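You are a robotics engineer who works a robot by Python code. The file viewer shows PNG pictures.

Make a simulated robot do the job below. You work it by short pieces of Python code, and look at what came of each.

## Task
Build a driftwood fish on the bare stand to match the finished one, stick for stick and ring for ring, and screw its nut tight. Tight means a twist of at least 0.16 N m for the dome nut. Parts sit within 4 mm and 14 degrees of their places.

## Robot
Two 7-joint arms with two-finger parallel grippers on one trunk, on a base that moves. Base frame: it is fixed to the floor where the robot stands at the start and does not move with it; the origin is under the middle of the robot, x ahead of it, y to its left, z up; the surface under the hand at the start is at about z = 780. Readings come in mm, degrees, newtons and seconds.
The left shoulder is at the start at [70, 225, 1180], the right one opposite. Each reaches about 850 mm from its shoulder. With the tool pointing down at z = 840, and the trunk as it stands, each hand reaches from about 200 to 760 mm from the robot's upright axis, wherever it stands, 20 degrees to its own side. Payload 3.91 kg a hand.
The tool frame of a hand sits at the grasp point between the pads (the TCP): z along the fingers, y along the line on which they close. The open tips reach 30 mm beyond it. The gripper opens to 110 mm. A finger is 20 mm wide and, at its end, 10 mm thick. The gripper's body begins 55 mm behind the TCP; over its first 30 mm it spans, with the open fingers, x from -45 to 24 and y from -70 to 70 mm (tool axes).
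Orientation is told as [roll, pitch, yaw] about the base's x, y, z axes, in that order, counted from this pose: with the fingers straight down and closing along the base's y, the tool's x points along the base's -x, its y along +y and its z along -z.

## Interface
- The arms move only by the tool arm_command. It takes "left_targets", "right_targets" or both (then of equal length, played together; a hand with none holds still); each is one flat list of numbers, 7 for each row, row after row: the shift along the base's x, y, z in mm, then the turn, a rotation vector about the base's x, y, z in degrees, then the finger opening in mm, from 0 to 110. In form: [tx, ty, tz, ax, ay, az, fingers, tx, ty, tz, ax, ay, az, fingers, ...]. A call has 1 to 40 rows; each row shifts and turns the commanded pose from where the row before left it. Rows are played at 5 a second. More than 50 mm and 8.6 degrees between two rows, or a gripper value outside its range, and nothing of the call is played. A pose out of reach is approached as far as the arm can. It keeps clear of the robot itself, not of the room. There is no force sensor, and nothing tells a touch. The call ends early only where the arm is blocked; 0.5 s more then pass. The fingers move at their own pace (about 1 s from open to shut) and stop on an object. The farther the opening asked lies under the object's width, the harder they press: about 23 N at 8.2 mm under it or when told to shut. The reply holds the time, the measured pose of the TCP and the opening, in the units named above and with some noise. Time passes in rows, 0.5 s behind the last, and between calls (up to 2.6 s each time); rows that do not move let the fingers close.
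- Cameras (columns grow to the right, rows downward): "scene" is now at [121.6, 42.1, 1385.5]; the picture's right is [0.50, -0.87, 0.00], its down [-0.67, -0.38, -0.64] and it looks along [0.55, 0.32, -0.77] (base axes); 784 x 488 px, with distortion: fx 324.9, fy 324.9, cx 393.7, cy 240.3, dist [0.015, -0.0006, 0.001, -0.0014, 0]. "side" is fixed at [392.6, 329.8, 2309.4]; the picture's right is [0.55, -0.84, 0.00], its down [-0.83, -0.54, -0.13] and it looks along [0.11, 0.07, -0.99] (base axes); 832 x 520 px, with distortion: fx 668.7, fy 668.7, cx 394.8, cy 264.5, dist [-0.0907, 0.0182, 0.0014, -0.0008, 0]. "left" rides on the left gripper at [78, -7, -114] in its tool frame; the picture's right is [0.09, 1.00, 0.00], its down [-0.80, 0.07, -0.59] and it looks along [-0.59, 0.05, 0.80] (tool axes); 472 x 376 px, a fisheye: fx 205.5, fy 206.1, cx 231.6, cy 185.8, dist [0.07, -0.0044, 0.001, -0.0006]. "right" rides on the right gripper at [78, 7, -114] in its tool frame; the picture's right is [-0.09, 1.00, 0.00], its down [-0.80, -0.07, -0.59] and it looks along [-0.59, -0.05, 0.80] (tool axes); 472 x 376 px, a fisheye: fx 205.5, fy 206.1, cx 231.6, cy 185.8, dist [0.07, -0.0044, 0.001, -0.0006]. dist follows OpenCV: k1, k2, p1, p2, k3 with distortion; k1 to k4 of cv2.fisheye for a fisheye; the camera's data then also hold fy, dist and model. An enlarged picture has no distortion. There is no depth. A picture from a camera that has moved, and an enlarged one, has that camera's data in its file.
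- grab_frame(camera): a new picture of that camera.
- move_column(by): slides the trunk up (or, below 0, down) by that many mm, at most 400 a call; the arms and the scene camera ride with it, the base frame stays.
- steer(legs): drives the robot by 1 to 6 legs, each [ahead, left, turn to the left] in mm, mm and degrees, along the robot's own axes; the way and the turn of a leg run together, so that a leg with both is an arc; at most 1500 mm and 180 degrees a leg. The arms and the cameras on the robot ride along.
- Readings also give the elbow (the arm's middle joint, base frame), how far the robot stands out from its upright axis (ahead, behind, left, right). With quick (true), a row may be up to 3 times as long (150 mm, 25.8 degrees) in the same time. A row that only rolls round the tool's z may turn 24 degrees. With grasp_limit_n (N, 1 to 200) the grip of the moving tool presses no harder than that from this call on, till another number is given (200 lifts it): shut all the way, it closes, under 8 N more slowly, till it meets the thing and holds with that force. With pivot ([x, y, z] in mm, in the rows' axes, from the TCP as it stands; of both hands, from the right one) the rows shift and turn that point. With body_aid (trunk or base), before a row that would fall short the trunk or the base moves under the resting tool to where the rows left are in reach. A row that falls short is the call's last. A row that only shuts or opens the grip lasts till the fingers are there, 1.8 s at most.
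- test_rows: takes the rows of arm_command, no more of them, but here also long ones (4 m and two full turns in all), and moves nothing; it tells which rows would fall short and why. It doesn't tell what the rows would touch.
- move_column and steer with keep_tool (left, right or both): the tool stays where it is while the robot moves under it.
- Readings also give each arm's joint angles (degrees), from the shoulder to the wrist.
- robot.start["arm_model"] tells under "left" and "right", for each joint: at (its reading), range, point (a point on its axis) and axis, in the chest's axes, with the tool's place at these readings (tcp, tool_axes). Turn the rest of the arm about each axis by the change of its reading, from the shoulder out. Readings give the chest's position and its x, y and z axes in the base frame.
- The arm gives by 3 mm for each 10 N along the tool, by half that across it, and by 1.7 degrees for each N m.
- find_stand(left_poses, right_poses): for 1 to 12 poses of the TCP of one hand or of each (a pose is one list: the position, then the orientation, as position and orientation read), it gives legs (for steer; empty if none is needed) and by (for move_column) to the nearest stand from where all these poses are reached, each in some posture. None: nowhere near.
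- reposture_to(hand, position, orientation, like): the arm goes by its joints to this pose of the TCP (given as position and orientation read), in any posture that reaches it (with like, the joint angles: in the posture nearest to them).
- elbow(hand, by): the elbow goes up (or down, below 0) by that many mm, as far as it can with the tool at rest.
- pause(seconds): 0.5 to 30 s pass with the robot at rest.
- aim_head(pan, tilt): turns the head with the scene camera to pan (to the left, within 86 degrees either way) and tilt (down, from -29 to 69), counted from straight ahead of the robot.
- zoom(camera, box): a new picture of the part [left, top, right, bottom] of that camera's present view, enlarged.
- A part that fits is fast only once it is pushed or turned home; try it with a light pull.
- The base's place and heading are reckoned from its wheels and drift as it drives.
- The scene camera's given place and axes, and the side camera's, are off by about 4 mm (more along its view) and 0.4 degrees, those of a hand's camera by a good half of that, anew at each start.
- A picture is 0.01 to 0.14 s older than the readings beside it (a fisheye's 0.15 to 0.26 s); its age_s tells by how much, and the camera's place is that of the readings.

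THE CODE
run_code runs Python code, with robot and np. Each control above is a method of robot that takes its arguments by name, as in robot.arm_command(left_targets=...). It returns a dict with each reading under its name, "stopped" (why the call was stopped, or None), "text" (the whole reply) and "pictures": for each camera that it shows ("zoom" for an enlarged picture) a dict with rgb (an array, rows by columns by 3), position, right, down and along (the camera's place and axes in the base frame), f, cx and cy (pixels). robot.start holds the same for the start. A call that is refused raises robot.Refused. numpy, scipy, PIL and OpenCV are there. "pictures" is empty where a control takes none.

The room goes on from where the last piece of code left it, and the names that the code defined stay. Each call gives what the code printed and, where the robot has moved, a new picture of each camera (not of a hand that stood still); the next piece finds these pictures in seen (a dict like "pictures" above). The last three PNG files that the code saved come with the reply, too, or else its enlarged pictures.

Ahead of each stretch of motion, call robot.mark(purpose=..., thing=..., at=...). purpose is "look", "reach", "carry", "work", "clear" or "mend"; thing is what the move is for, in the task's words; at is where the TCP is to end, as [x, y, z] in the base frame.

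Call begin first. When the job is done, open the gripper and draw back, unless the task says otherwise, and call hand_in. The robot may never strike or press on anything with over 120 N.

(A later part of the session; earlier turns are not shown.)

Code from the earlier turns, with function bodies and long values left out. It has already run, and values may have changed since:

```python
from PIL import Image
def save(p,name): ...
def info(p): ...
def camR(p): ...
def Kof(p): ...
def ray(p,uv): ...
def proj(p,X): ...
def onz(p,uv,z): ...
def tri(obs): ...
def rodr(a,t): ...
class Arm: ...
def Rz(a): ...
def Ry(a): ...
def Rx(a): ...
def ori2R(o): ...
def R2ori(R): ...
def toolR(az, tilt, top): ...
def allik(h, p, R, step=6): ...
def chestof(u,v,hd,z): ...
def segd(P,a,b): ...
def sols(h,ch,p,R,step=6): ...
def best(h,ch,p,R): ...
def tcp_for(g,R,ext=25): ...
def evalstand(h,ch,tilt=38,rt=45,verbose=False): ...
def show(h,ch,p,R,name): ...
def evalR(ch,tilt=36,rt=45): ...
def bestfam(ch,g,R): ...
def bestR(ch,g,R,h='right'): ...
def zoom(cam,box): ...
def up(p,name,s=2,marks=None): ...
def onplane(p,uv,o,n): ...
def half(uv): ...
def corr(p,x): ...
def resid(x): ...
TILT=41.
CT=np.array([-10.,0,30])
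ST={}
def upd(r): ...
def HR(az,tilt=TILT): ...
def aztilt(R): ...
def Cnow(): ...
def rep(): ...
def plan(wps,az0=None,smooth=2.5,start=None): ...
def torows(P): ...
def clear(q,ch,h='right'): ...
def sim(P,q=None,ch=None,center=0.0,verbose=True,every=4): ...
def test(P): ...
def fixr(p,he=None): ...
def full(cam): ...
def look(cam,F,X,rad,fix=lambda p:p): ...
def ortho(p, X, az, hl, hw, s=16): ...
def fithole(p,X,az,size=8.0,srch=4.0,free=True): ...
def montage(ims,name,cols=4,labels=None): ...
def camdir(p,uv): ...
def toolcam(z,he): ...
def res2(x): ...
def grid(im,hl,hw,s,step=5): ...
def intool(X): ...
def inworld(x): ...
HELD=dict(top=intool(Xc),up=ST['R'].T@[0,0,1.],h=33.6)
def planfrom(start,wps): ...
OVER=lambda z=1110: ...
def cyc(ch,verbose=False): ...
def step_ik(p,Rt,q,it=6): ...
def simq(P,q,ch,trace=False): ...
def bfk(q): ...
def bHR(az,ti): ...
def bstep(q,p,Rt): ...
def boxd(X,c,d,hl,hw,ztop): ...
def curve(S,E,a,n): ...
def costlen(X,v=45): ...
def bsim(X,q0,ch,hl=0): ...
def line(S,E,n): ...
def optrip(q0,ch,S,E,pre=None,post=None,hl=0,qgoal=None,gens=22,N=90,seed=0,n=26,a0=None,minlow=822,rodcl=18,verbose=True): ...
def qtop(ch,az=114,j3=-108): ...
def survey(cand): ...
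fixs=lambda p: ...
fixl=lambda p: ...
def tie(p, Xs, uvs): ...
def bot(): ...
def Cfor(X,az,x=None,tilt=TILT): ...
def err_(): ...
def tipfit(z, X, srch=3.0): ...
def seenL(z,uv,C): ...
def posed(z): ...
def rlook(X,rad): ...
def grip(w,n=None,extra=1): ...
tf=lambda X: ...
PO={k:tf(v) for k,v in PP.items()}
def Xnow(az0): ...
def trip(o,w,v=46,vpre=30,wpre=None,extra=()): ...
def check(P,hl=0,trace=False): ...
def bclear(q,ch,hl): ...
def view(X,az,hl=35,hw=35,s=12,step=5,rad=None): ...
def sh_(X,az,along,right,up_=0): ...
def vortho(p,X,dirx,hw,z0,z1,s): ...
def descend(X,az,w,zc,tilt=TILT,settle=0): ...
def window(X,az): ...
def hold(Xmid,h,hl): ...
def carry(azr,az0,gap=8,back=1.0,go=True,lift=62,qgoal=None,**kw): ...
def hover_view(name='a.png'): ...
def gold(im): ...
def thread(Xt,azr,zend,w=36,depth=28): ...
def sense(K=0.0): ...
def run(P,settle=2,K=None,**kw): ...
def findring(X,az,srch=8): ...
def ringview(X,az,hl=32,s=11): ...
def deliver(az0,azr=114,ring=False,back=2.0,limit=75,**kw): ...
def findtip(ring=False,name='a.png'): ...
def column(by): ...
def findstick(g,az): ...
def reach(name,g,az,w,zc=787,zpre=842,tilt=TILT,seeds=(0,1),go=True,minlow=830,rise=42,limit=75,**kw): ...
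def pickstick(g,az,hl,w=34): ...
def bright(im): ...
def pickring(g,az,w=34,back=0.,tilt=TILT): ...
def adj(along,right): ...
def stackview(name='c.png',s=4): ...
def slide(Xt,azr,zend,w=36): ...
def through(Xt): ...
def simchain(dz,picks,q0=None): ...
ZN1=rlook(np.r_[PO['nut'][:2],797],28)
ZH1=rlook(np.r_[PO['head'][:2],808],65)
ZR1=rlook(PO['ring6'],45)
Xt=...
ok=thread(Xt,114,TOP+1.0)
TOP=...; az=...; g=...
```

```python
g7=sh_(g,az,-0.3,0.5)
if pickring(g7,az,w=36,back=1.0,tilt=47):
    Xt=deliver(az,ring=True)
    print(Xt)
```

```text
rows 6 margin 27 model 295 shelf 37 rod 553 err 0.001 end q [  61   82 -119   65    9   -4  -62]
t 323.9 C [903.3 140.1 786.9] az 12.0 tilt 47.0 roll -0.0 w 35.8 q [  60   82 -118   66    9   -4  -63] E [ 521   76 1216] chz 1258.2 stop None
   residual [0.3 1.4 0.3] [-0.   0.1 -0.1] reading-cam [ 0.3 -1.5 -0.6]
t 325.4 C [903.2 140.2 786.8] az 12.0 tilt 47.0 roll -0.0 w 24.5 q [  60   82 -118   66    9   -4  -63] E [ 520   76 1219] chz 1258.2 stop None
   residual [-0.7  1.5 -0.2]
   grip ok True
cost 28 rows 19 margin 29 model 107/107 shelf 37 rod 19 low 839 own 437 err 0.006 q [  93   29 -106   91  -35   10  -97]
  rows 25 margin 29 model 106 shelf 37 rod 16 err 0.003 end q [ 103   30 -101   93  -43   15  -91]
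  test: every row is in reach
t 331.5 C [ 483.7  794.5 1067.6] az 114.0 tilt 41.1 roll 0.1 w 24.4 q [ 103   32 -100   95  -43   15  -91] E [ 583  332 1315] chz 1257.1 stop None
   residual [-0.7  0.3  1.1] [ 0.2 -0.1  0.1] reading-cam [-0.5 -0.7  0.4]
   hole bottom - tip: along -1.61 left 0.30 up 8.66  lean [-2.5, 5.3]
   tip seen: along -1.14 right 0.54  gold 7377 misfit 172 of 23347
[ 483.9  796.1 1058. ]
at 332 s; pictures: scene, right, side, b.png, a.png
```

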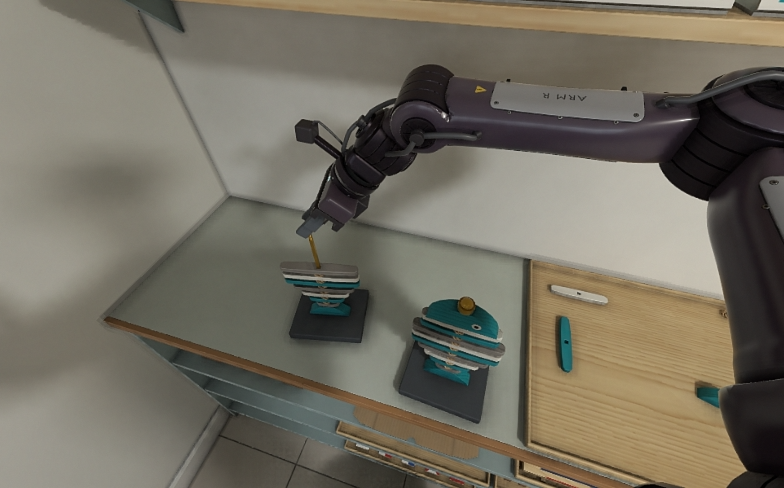

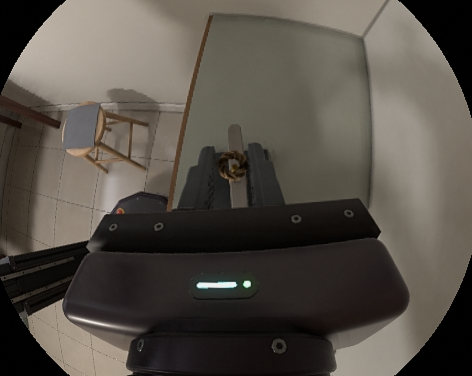

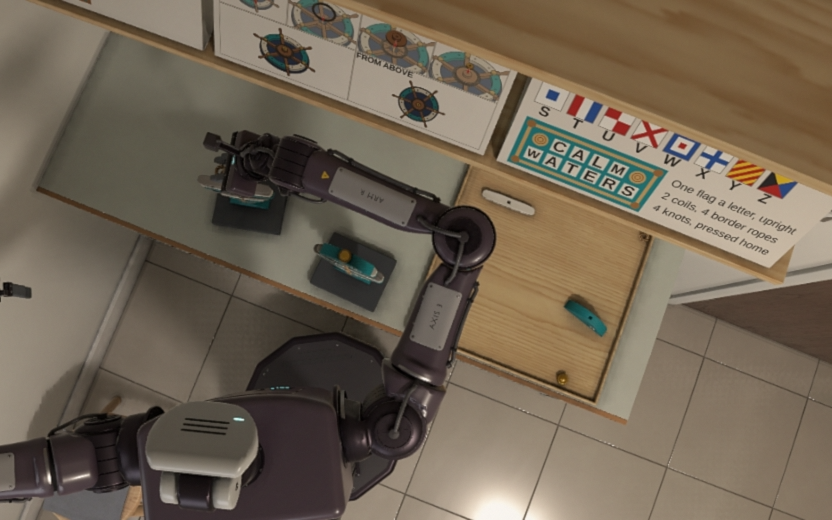

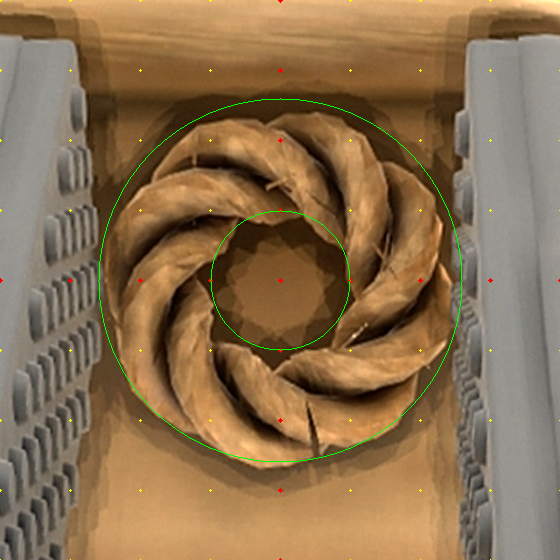

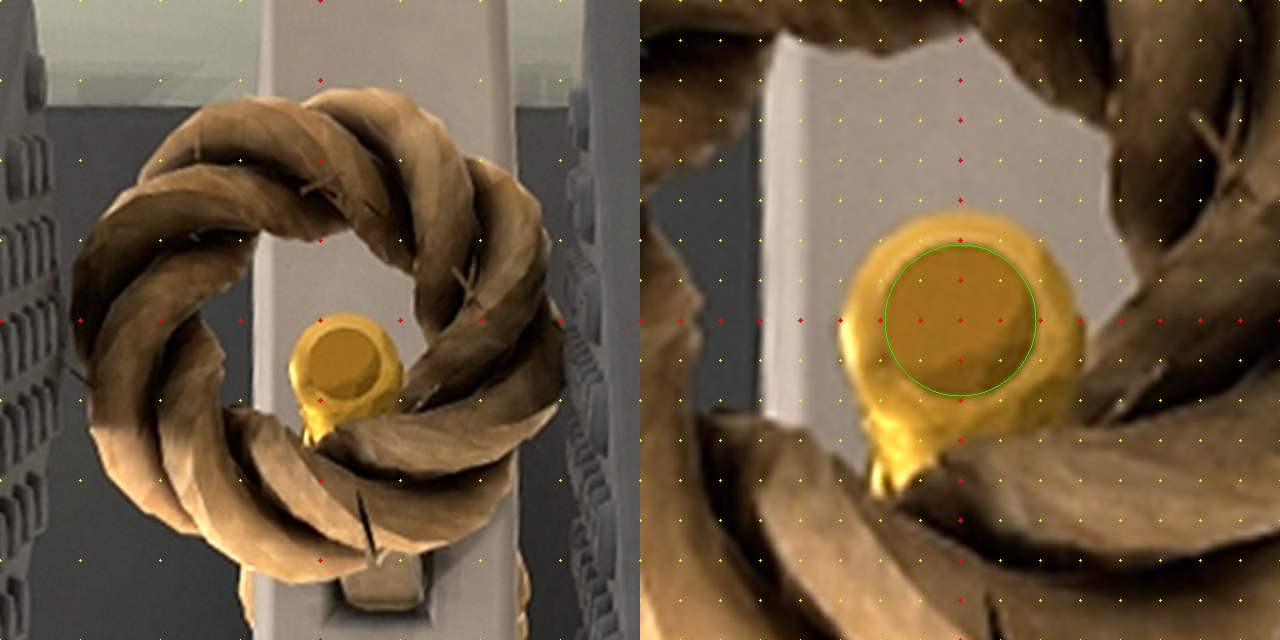

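```python
adj(-0.4,-0.1)
ok=thread(Xt,114,TOP+1.6)
print(ok)
if ok:
    TOP+=8
    g=PO['tealM']+[2,1,0]; az=12.5
    r=reach('medium teal stick',g,az,36,seeds=(0,1,2))
    print(r)
    if r:
        g=findstick(g,az)
        montage([view(g,az,85,25,6),view(g,az,20,20,20)],'a.png')
```

```text
t 333.8 C [ 484.2  795.7 1030.9] az 114.0 tilt 41.0 roll -0.0 w 23.3 q [ 100   31 -102   94  -41   12  -93] E [ 586  331 1298] chz 1257.8 stop None
   residual [ 0.  -1.2  1.6] [ 0.1  0.  -0.3] reading-cam [-0.9 -0.9 -0.9]
   gold at tip 0.61, z residual 1.6, width 23.3
  rows 6 margin 41 model 115 shelf 53 rod 4 err 0.000 end q [  93   29 -106   91  -35   10  -97]
t 335.3 C [484.1 795.6 968.5] az 113.9 tilt 41.0 roll 0.0 w 23.4 q [  94   30 -106   92  -34    9  -97] E [ 584  344 1270] chz 1260.1 stop None
   residual [-0.3 -0.2 -0.2] [ 0.2  0.1 -0.4] reading-cam [-0.7 -0.3 -0.5]
t 336.2 C [484.2 795.7 968.6] az 113.9 tilt 41.0 roll -0.0 w 36.3 q [  94   30 -106   92  -34    9  -97] E [ 584  346 1272] chz 1259.9 stop None
   residual [1.1 0.4 0.8]
True
cost 19 rows 13 margin 17 model 54/54 shelf 55 rod 17 low 845 own 432 err 0.002 q [  69   88 -130  117   11  -46  -72]
  rows 17 margin 18 model 53 shelf 59 rod 0 err 0.002 end q [  74   99 -124  125   -1  -46  -73]
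  test: every row is in reach
t 340.9 C [667.3 308.6 842.4] az 12.4 tilt 41.0 roll -0.1 w 36.3 q [  69  100 -118  127   -3  -46  -71] E [ 459   21 1256] chz 1252.7 stop None
   residual [0.4 1.1 0.6] [ 0.1  0.  -0.1] reading-cam [-1.1  0.8 -1.9]
True
   hole [ 0.8 -1.8  0. ] az 12.1
at 341 s; pictures: scene, right, side, b.png, c.png, a.png
```

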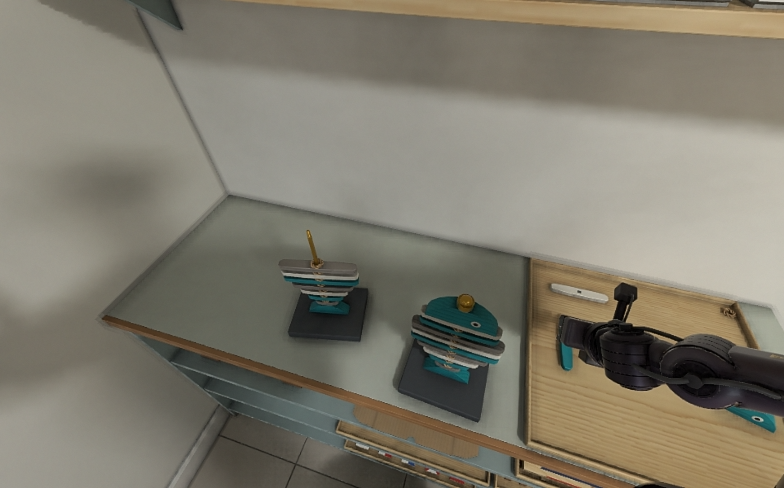

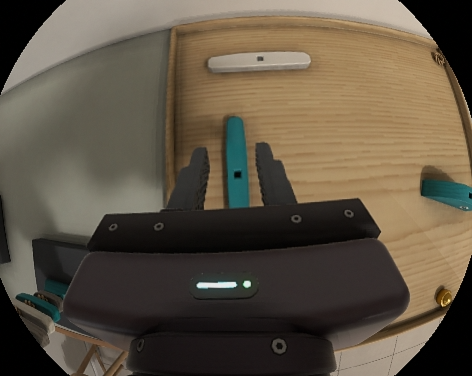

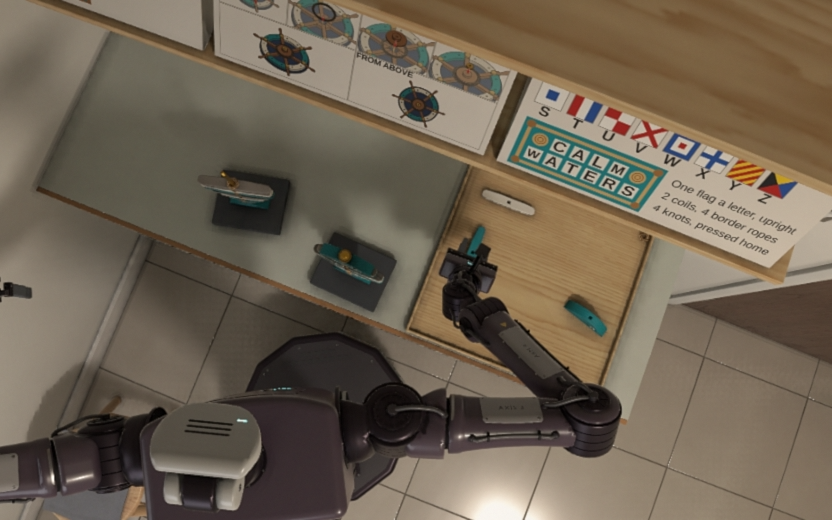

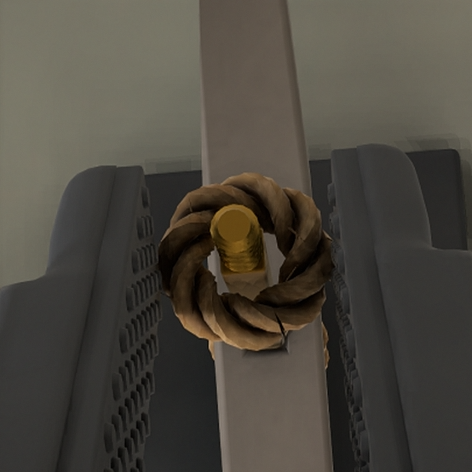

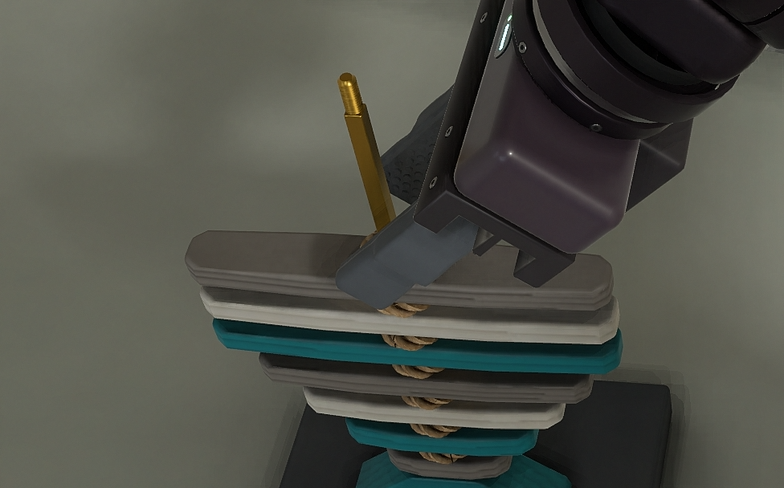

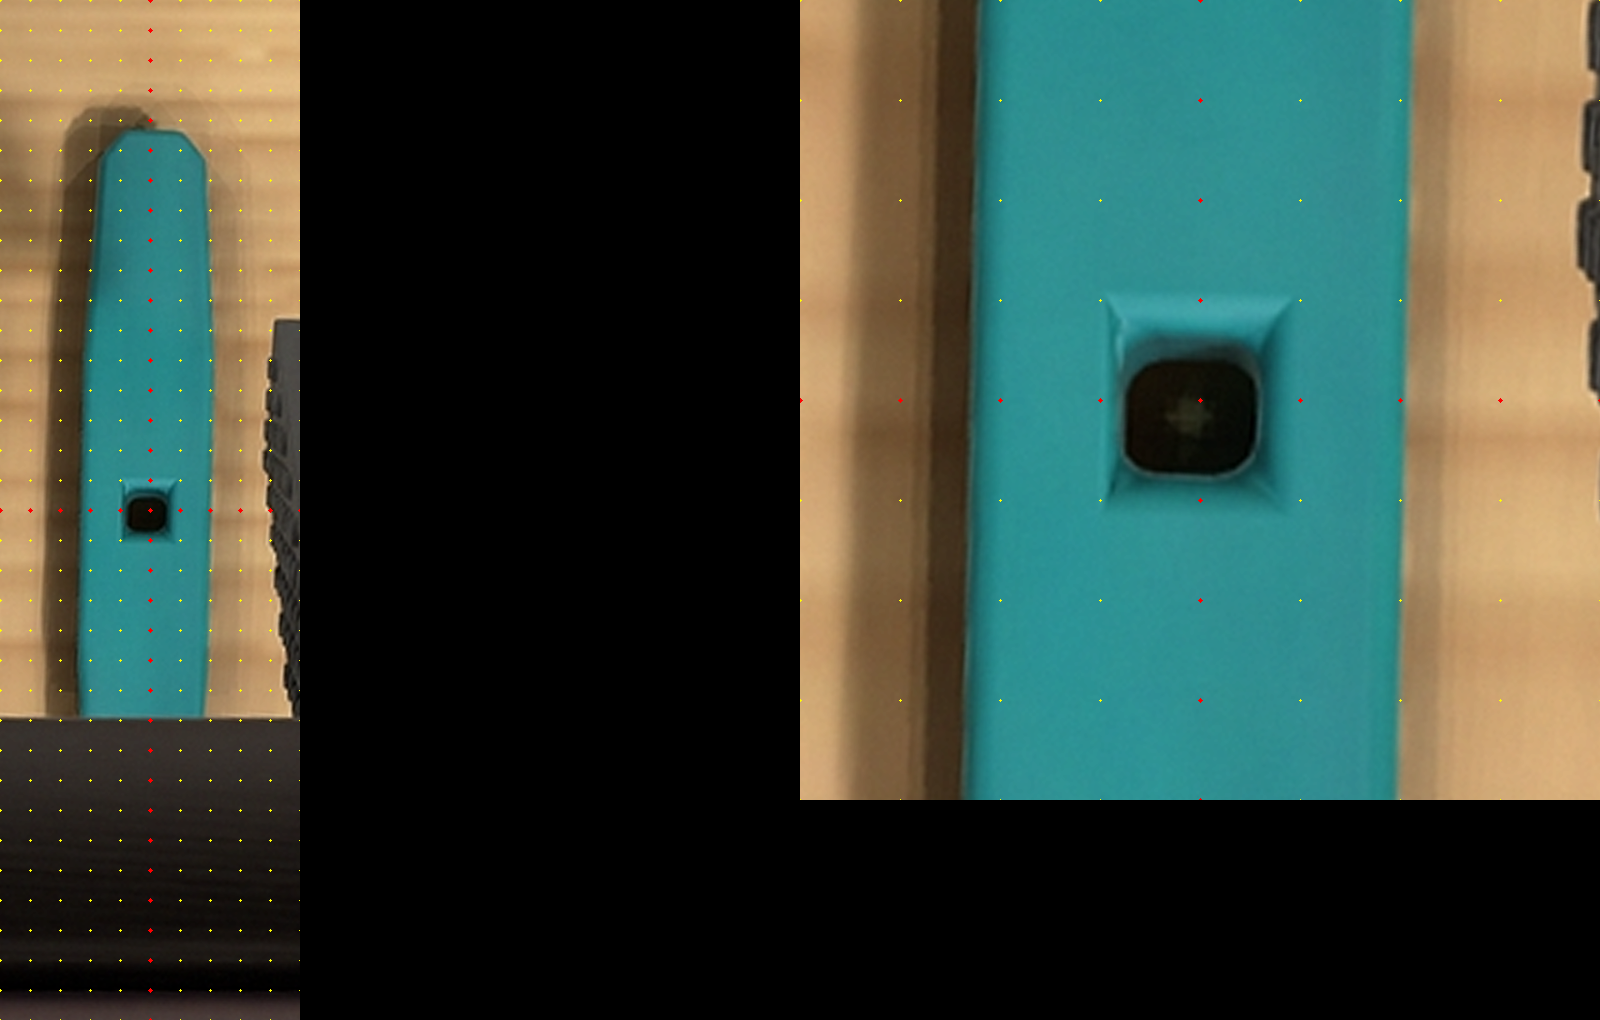

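```python
Image.fromarray(view(PO['whiteM'],103,70,25,6)).save('c.png')
az=11.3
if pickstick(sh_(g,az,0,-0.4),az,63,w=36):
    Xt=deliver(az)
    print(Xt)
```

```text
rows 6 margin 17 model 105 shelf 211 rod 375 err 0.001 end q [  64   90 -123  118    8  -47  -71]
t 342.4 C [667.7 306.3 787.5] az 11.3 tilt 41.0 roll -0.0 w 36.3 q [  62   89 -122  117   10  -46  -72] E [ 498   52 1239] chz 1259.0 stop None
   residual [ 0.  -0.4  0.3] [0.1 0.1 0.2] reading-cam [ 1.3 -1.6  0. ]
t 344.1 C [667.7 306.2 787.4] az 11.4 tilt 41.0 roll -0.0 w 21.6 q [  62   89 -122  117   10  -46  -71] E [ 498   52 1239] chz 1259.0 stop None
   residual [ 0.1 -0.4 -0.2]
   window along 0.38 right -0.06 size 5.5 x 6.6
   grip ok True
cost 22 rows 14 margin 17 model 55/55 shelf 40 rod 13 low 849 own 431 err 0.005 q [  90   30 -100   90  -40    8 -100]
  rows 20 margin 17 model 54 shelf 42 rod 0 err 0.003 end q [ 99  31 -95  93 -48  13 -94]
  test: every row is in reach
t 349.2 C [ 484.   793.9 1066.7] az 113.9 tilt 40.9 roll 0.1 w 21.6 q [ 99  32 -95  95 -48  12 -94] E [ 587  331 1300] chz 1262.8 stop None
   residual [ 0.  -1.4 -1.1] [-0.1 -0.2 -0.2] reading-cam [-0.2 -0.6 -0. ]
   hole bottom - tip: along -2.82 left 0.22 up 7.30  lean [-0.1, 0.0]
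   tip seen: along -0.96 right 0.72  gold 7053 misfit 337 of 12739
[ 483.9  796.3 1058. ]
at 349 s; pictures: scene, right, side, c.png, b.png, a.png
```

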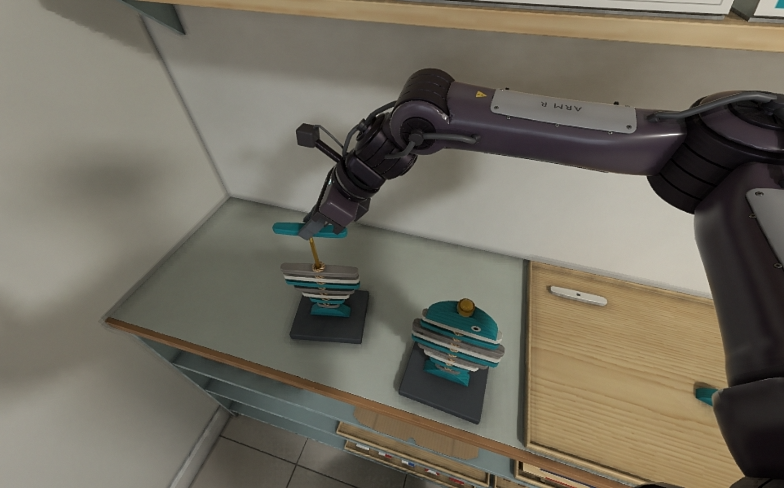

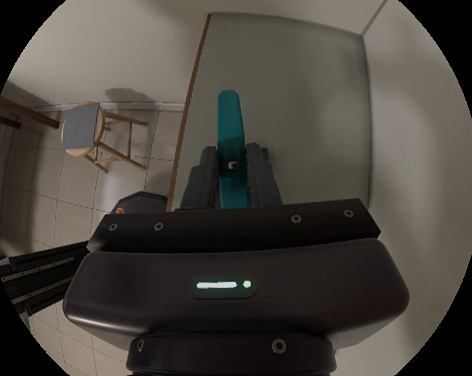

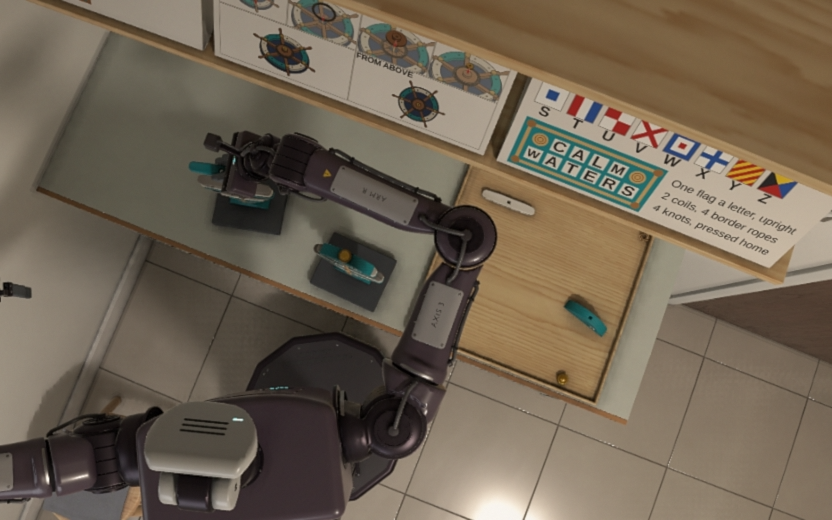

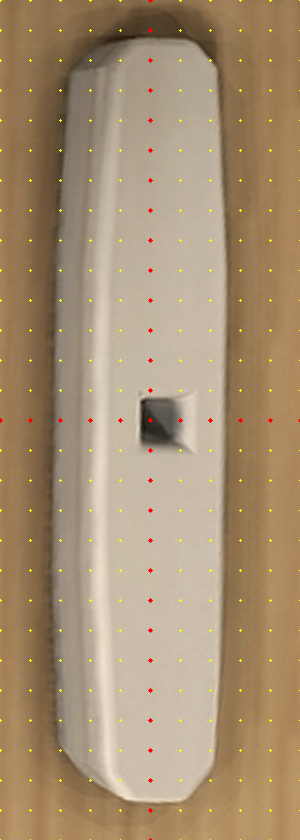

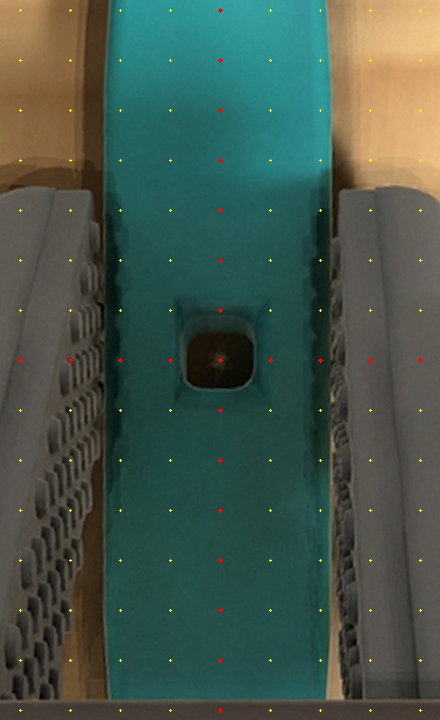

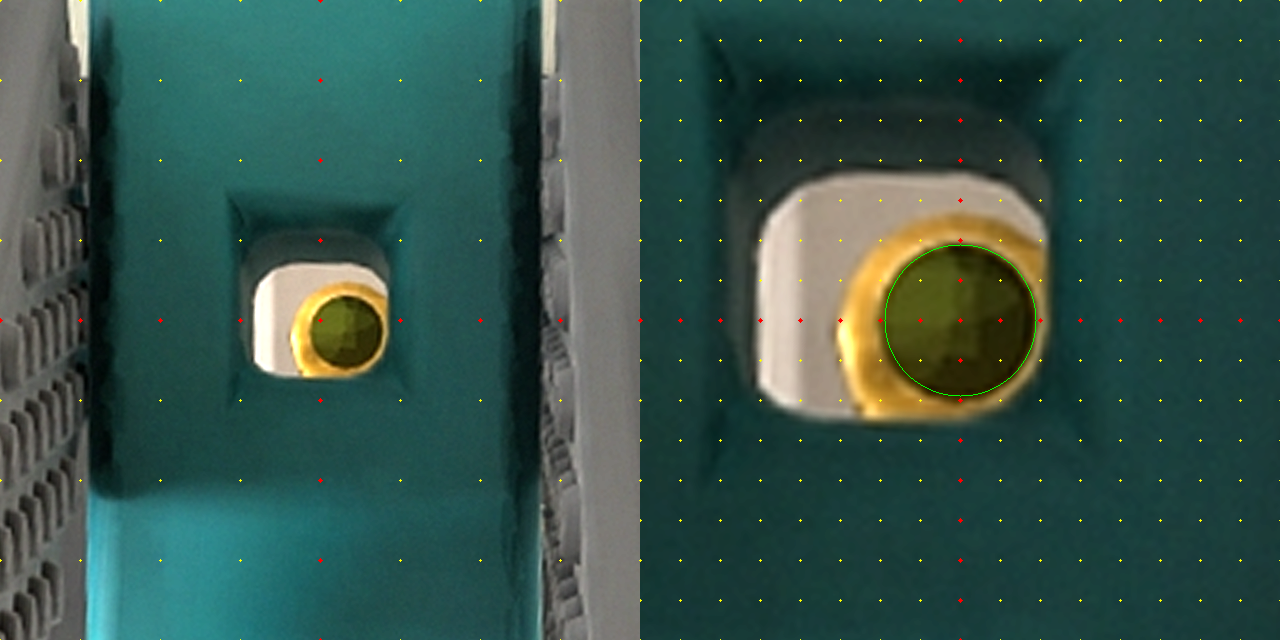

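```python
PO['whiteM']=sh_(PO['whiteM'],103,-0.2,2.5)
ok=thread(Xt,114,TOP+1.0)
print(ok)
if ok:
    TOP+=12
    g=sh_(PO['ring6'],12,0,1.0);print(g)
    for az in (12,0):
        r=reach('rope ring',sh_(g,az,0,-23),az,36,minlow=838,seeds=(0,1),go=False)
```

```text
t 351.3 C [ 484.2  796.  1031.4] az 114.0 tilt 41.0 roll -0.0 w 21.6 q [ 95  31 -97  93 -45  11 -96] E [ 584  338 1282] chz 1262.8 stop None
   residual [-0.4  0.7  0.3] [-0.   0.2  0.1] reading-cam [ 1.4 -0.4 -0.3]
   gold at tip 0.61, z residual 0.3, width 21.6
  rows 6 margin 39 model 120 shelf 60 rod 4 err 0.000 end q [  89   30 -100   90  -40    8 -100]
t 352.9 C [484.  796.  976.2] az 114.0 tilt 41.0 roll -0.0 w 21.6 q [  91   30 -101   92  -39    9  -99] E [ 586  340 1259] chz 1259.1 stop None
   residual [-0.8  0.  -1.3] [-0.1  0.1  0. ] reading-cam [-0.3 -0.3 -2.3]
t 353.8 C [484.1 796.1 976.3] az 114.0 tilt 41.0 roll -0.0 w 35.7 q [  91   31 -101   92  -39    8  -99] E [ 587  342 1260] chz 1259.3 stop None
   residual [0.9 1.  0.8]
True
[922.8  -9.1 790. ]
cost 29 rows 20 margin 20 model 64/64 shelf 46 rod 18 low 842 own 445 err 0.019 q [  46   74 -124   33   21   19  -44]
     [484 796 976 114  41] [  91   30 -101   91  -39    9  -99] model 120 shelf 73 rod -2
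     [491 782 997 114  41] [  93   33 -101   94  -41   10  -98] model 120 shelf 66 rod 9
     [ 526  731 1002  111   42] [  94   44 -101  101  -41   10  -99] model 90 shelf 71 rod 17
     [580 664 973 104  42] [  91   58 -103  105  -37    9 -104] model 64 shelf 96 rod 63
     [634 598 944  98  43] [  89   68 -106  105  -34   11 -109] model 90 shelf 124 rod 145
     [690 533 915  90  41] [  87   75 -108  101  -31   12 -112] model 127 shelf 126 rod 227
     [743 465 888  78  40] [  84   81 -109   96  -28   11 -110] model 166 shelf 101 rod 309
     [788 390 867  65  39] [  81   85 -111   91  -23   11 -106] model 214 shelf 76 rod 393
     [827 310 853  52  39] [  79   89 -113   86  -18   11 -100] model 269 shelf 59 rod 474
     [859 226 844  40  39] [  77   91 -115   78  -13   12  -93] model 312 shelf 50 rod 551
     [885 139 841  28  40] [  75   92 -118   69   -8   14  -84] model 313 shelf 47 rod 561
     [908  53 841  17  41] [  71   89 -122   57   -1   17  -72] model 309 shelf 48 rod 557
     [918  13 842  12  41] [  68   87 -125   49    4   19  -63] model 303 shelf 49 rod 552
  rows 24 margin 22 model 64 shelf 47 rod -2 err 0.003 end q [  68   87 -125   49    4   19  -63]
  test: every row is in reach
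cost 29 rows 20 margin 18 model 67/67 shelf 39 rod 22 low 847 own 445 err 0.017 q [  58   76 -129   42    8    9  -42]
     [484 796 976 114  41] [  91   30 -101   91  -39    9  -99] model 120 shelf 73 rod -2
     [491 782 997 114  41] [  93   33 -101   94  -41   10  -98] model 120 shelf 66 rod 9
     [ 526  731 1004  111   41] [  95   44 -101  101  -41   10  -99] model 92 shelf 69 rod 19
     [580 663 979 104  41] [  93   57 -103  105  -39    9 -102] model 65 shelf 92 rod 64
     [635 597 953  95  40] [  91   68 -105  106  -37    8 -106] model 88 shelf 120 rod 145
     [690 530 927  85  39] [  89   76 -107  104  -35    7 -106] model 122 shelf 132 rod 227
     [743 462 902  72  38] [  86   82 -109  100  -31    5 -104] model 162 shelf 103 rod 310
     [789 387 882  59  38] [  84   87 -110   95  -27    4 -100] model 209 shelf 77 rod 394
     [826 307 869  45  38] [  82   92 -112   90  -22    4  -95] model 264 shelf 62 rod 469
     [857 223 860  33  39] [  81   95 -115   84  -17    4  -89] model 317 shelf 55 rod 546
     [885 137 852  19  40] [  79   95 -118   75  -13    5  -80] model 317 shelf 52 rod 565
     [911  52 845   6  41] [  77   91 -122   62   -8    6  -67] model 311 shelf 45 rod 559
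     [923  14 842   0  41] [  74   87 -125   54   -6    8  -59] model 305 shelf 39 rod 553
  rows 24 margin 22 model 65 shelf 39 rod -2 err 0.003 end q [  74   87 -125   54   -6    8  -59]
  test: every row is in reach
at 354 s; pictures: scene, right, side, b.png, c.png
```

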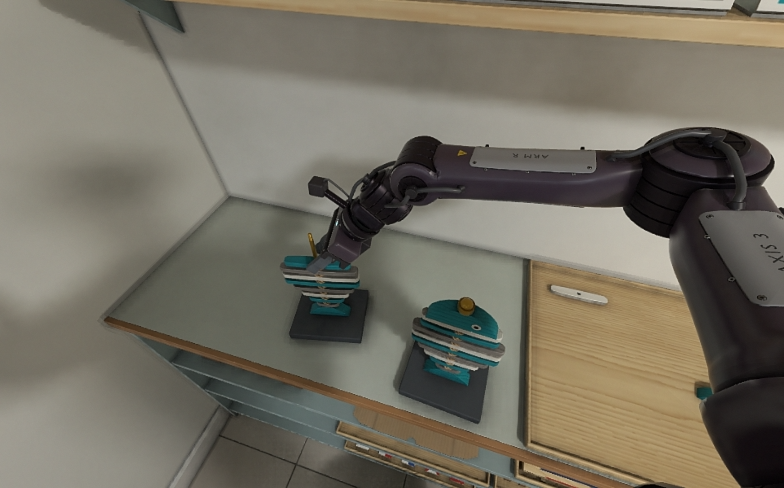

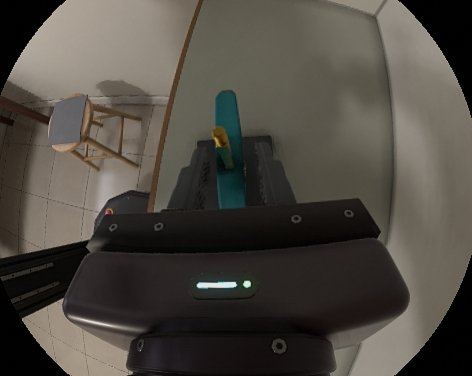

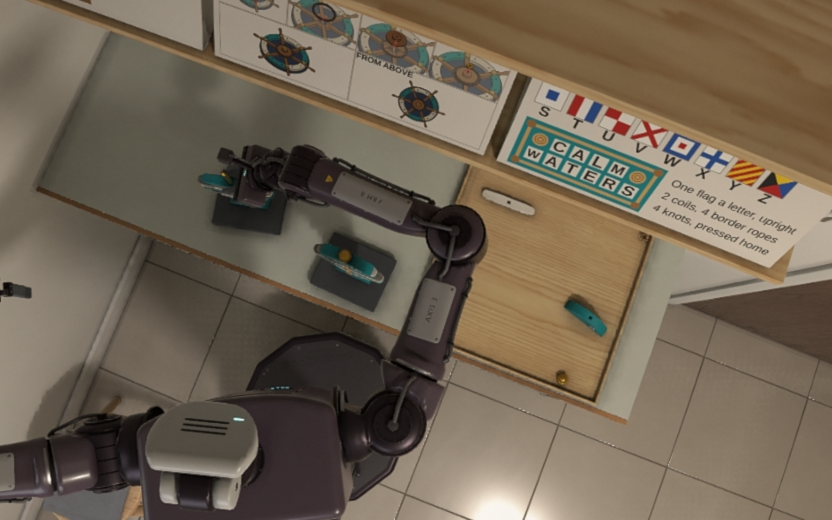

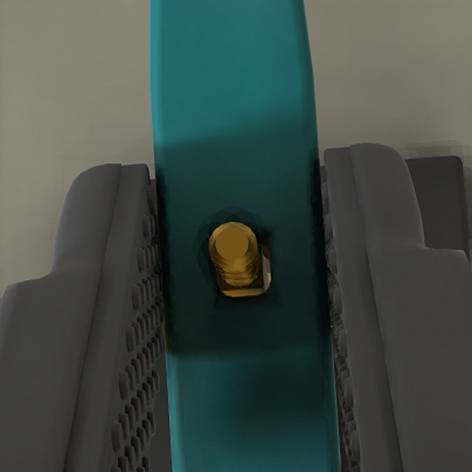

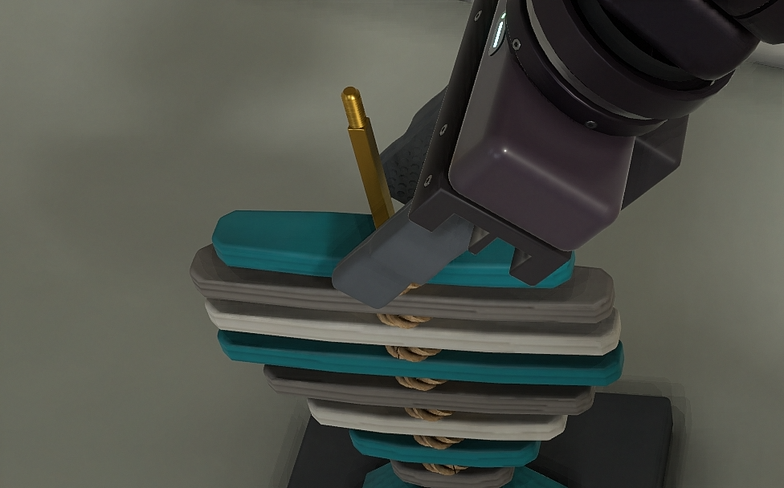

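```python
az=12
r=reach('rope ring in the corner',sh_(g,az,0,-9),az,36,minlow=838,seeds=(0,1))
if r:
    g=findring(g,az)
    montage([ringview(g,az,40,10),view(np.r_[g[:2],800],az,40,40,10)],'a.png')
    print(g,Cnow())
```

```text
cost 30 rows 21 margin 16 model 76/76 shelf 39 rod 18 low 838 own 445 err 0.020 q [  37   71 -116   24   22   23  -42]
  rows 24 margin 26 model 76 shelf 40 rod -2 err 0.003 end q [  61   85 -121   45    7   22  -60]
  test: every row is in reach
t 359.8 C [920.8  -0.8 841.2] az 12.0 tilt 41.0 roll 0.1 w 35.7 q [  56   85 -116   45    6   22  -61] E [ 512   64 1229] chz 1262.4 stop None
   residual [-0.2 -0.5 -1. ] [-0.1 -0.  -0. ] reading-cam [ 1.2 -1.4 -0.8]
   ring along 2.88 right -1.75 score 0.50
[925.3  -6.8 790. ] [920.8  -0.8 841.2]
at 360 s; pictures: scene, right, side, a.png
```

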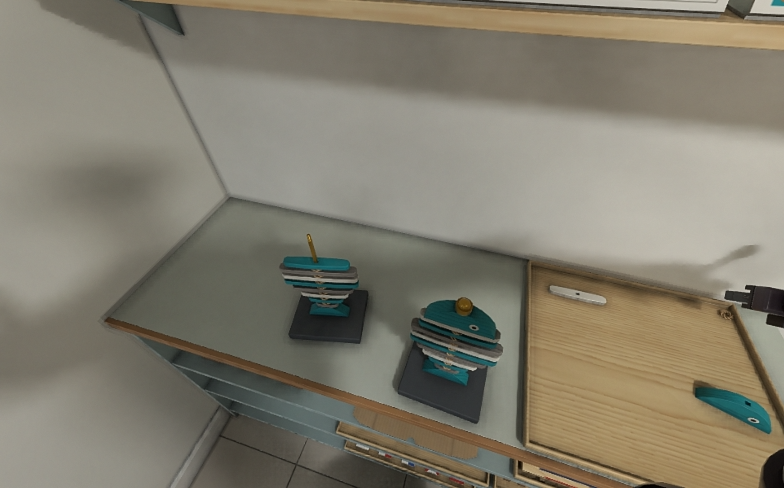

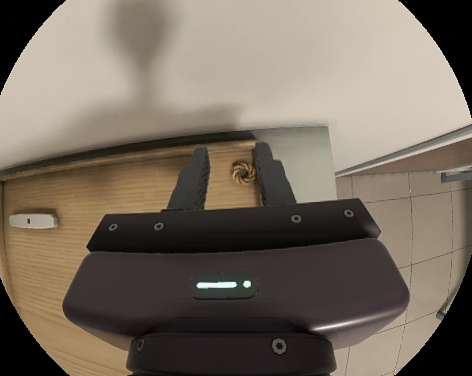

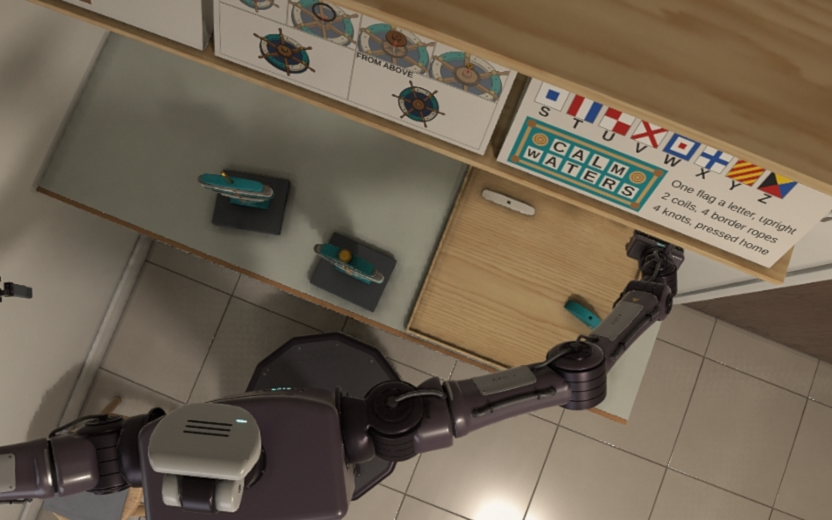

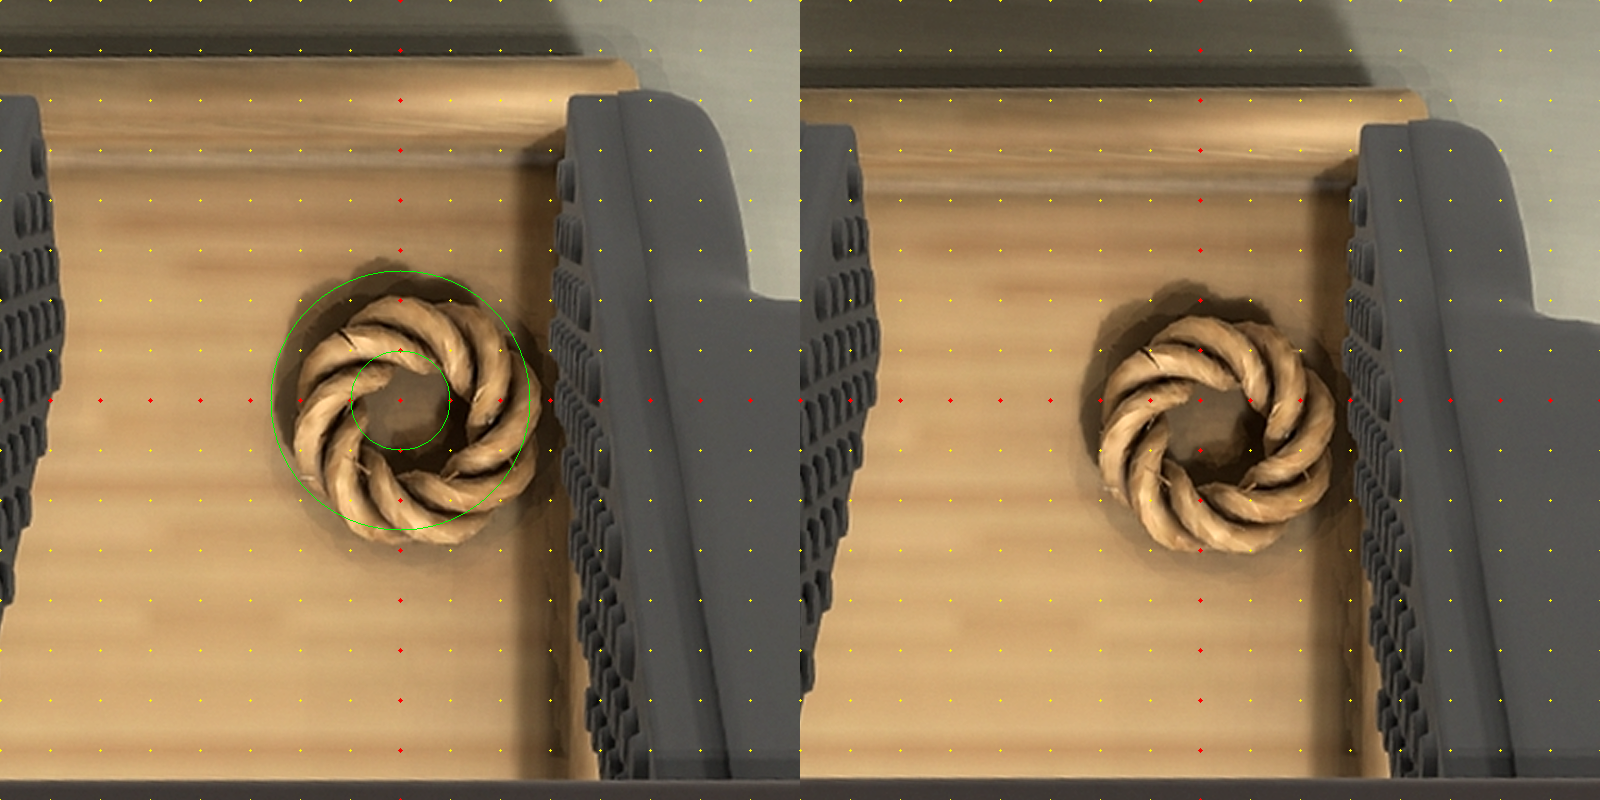

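```python
g6=sh_(g,az,-2.0,1.7)
Ca=sh_(np.r_[g6[:2],790.8],az,-0.3,-21.5);Cb=sh_(Ca,az,-2,-23)
robot.mark(purpose='reach',thing='rope ring in the corner',at=list(Ca-HR(az)@CT))
P=plan([(Ca+[0,0,22],az,TILT,36,22),(Ca+[0,0,7],az,TILT,36,12),(Ca,az,TILT,36,4)],az0=az,smooth=2);check(P);run(P,settle=0)
Image.fromarray(ringview(g6,az,40,10)).save('a.png')
if ST['res'][2]<3.5:
    robot.mark(purpose='work',thing='draw the rope ring out of the corner',at=list(Cb-HR(az)@CT))
    gN=sh_(g6,az,-2,-22)
    P=plan([(Cb,az,TILT,36,6),(Cb+[0,0,10],az,TILT,36,6),(np.r_[gN[:2],804],az,TILT,36,12)],az0=az,smooth=1.0);check(P);run(P,settle=0)
    g=findring(gN,az)
    Image.fromarray(ringview(g,az,40,10)).save('b.png');print(g,Cnow())
```

```text
rows 7 margin 30 model 284 shelf 48 rod 535 err 0.001 end q [  44   75 -115   35   16   20  -50]
t 361.5 C [918.9  12.2 791.1] az 12.0 tilt 41.0 roll 0.1 w 35.5 q [  43   76 -114   35   16   20  -51] E [ 522   88 1191] chz 1261.5 stop None
   residual [-0.5  1.   1.7] [-0.3 -0.3 -0.1] reading-cam [ 1.  -2.1 -0.6]
  rows 9 margin 31 model 284 shelf 48 rod 535 err 0.001 end q [  48   79 -116   40   13   19  -54]
t 363.6 C [917.1  12.5 804. ] az 12.0 tilt 41.0 roll 0.0 w 35.8 q [  48   80 -115   41   12   19  -55] E [ 520   82 1204] chz 1261.5 stop None
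   residual [-0.1  1.8  0.2] [-0.1 -0.   0. ] reading-cam [ 0.5 -1.1 -1.8]
   ring along 0.50 right 3.00 score 0.59
[918.3   9.4 790. ] [917.1  12.5 804. ]
at 364 s; pictures: scene, right, side, a.png, b.png
```

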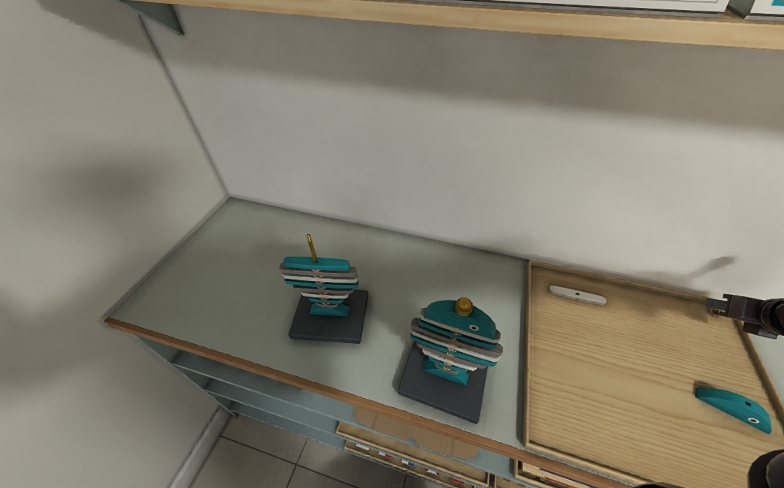

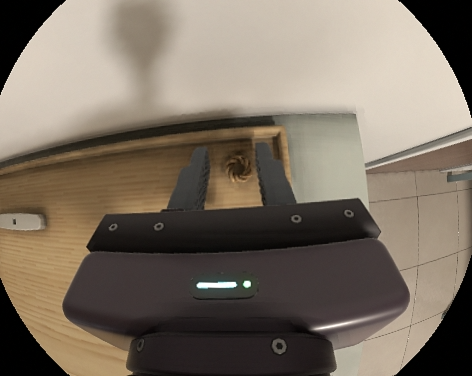

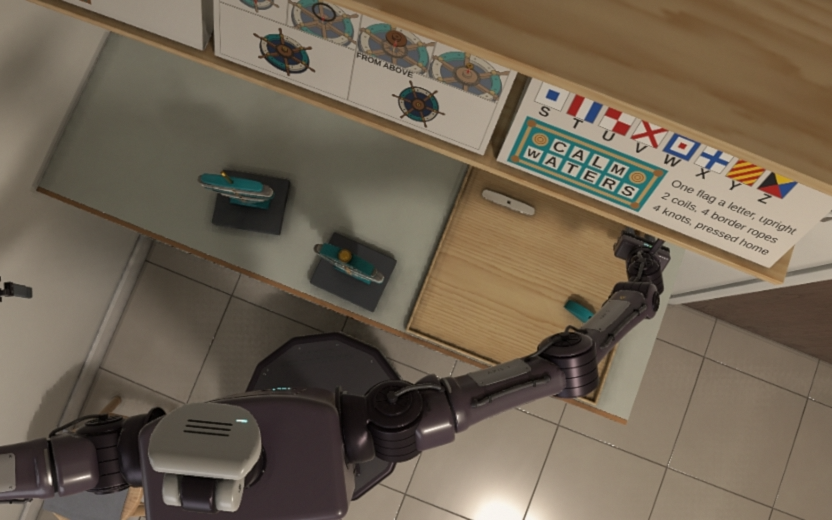

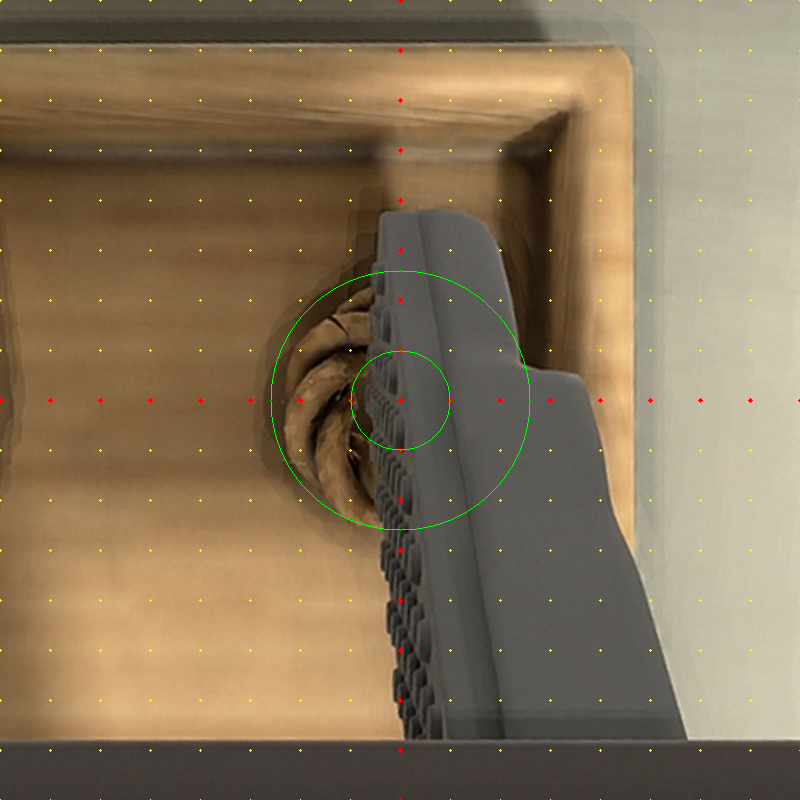

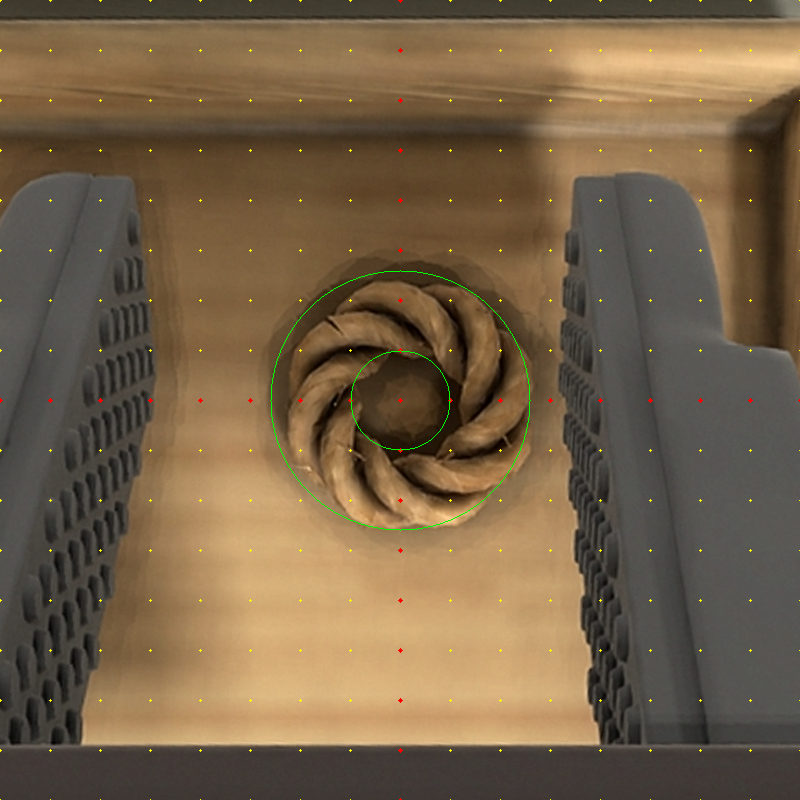

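```python
g6=sh_(g,az,-0.3,0.7)
robot.mark(purpose='reach',thing='rope ring',at=list(np.r_[g6[:2],786.8]-HR(az)@CT));HELD['name']='rope ring'
P=plan([(np.r_[g6[:2],795],az,TILT,36,9),(np.r_[g6[:2],786.8],az,TILT,36,6)],az0=az,smooth=1.2);check(P);run(P,settle=0)
grip(0,8,extra=1)
X=np.r_[Cnow()[:2],790];hold(X,8,0);Image.fromarray(ringview(X,az,20,14)).save('b.png')
if 21<ST['w']<26:
    Xt=deliver(az,ring=True);print(Xt)
```

```text
rows 4 margin 31 model 283 shelf 49 rod 534 err 0.001 end q [  41   75 -114   33   17   20  -50]
t 364.6 C [918.    8.7 787. ] az 12.0 tilt 41.0 roll 0.0 w 35.8 q [  40   74 -113   32   17   21  -49] E [ 524   93 1181] chz 1261.5 stop None
   residual [-0.8  0.3  0.8] [-0.2  0.  -0. ] reading-cam [ 1.6 -0.9 -0.8]
t 366.4 C [918.    8.7 787. ] az 12.0 tilt 41.0 roll 0.0 w 25.0 q [  40   74 -112   32   18   21  -49] E [ 522   94 1178] chz 1261.5 stop None
   residual [0.1 0.6 0.2]
cost 32 rows 22 margin 25 model 106/106 shelf 40 rod 25 low 836 own 435 err 0.016 q [  96   29 -107   92  -35   11  -95]
  rows 28 margin 31 model 103 shelf 40 rod 16 err 0.004 end q [ 103   30 -102   93  -43   15  -91]
  test: every row is in reach
t 373.1 C [ 485.2  794.9 1067.3] az 114.1 tilt 41.0 roll 0.0 w 25.0 q [ 104   31 -103   95  -42   15  -91] E [ 581  334 1326] chz 1263.8 stop None
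   residual [ 2.4 -0.3  0.6] [ 0.  -0.1  0.2] reading-cam [ 0.2 -0.6 -1.3]
   hole bottom - tip: along -2.76 left -1.26 up 8.34  lean [-0.0, -0.0]
   tip seen: along -2.16 right 0.84  gold 9677 misfit 339 of 23259
[ 484.5  795.3 1058. ]
at 373 s; pictures: scene, right, side, b.png, a.png
```

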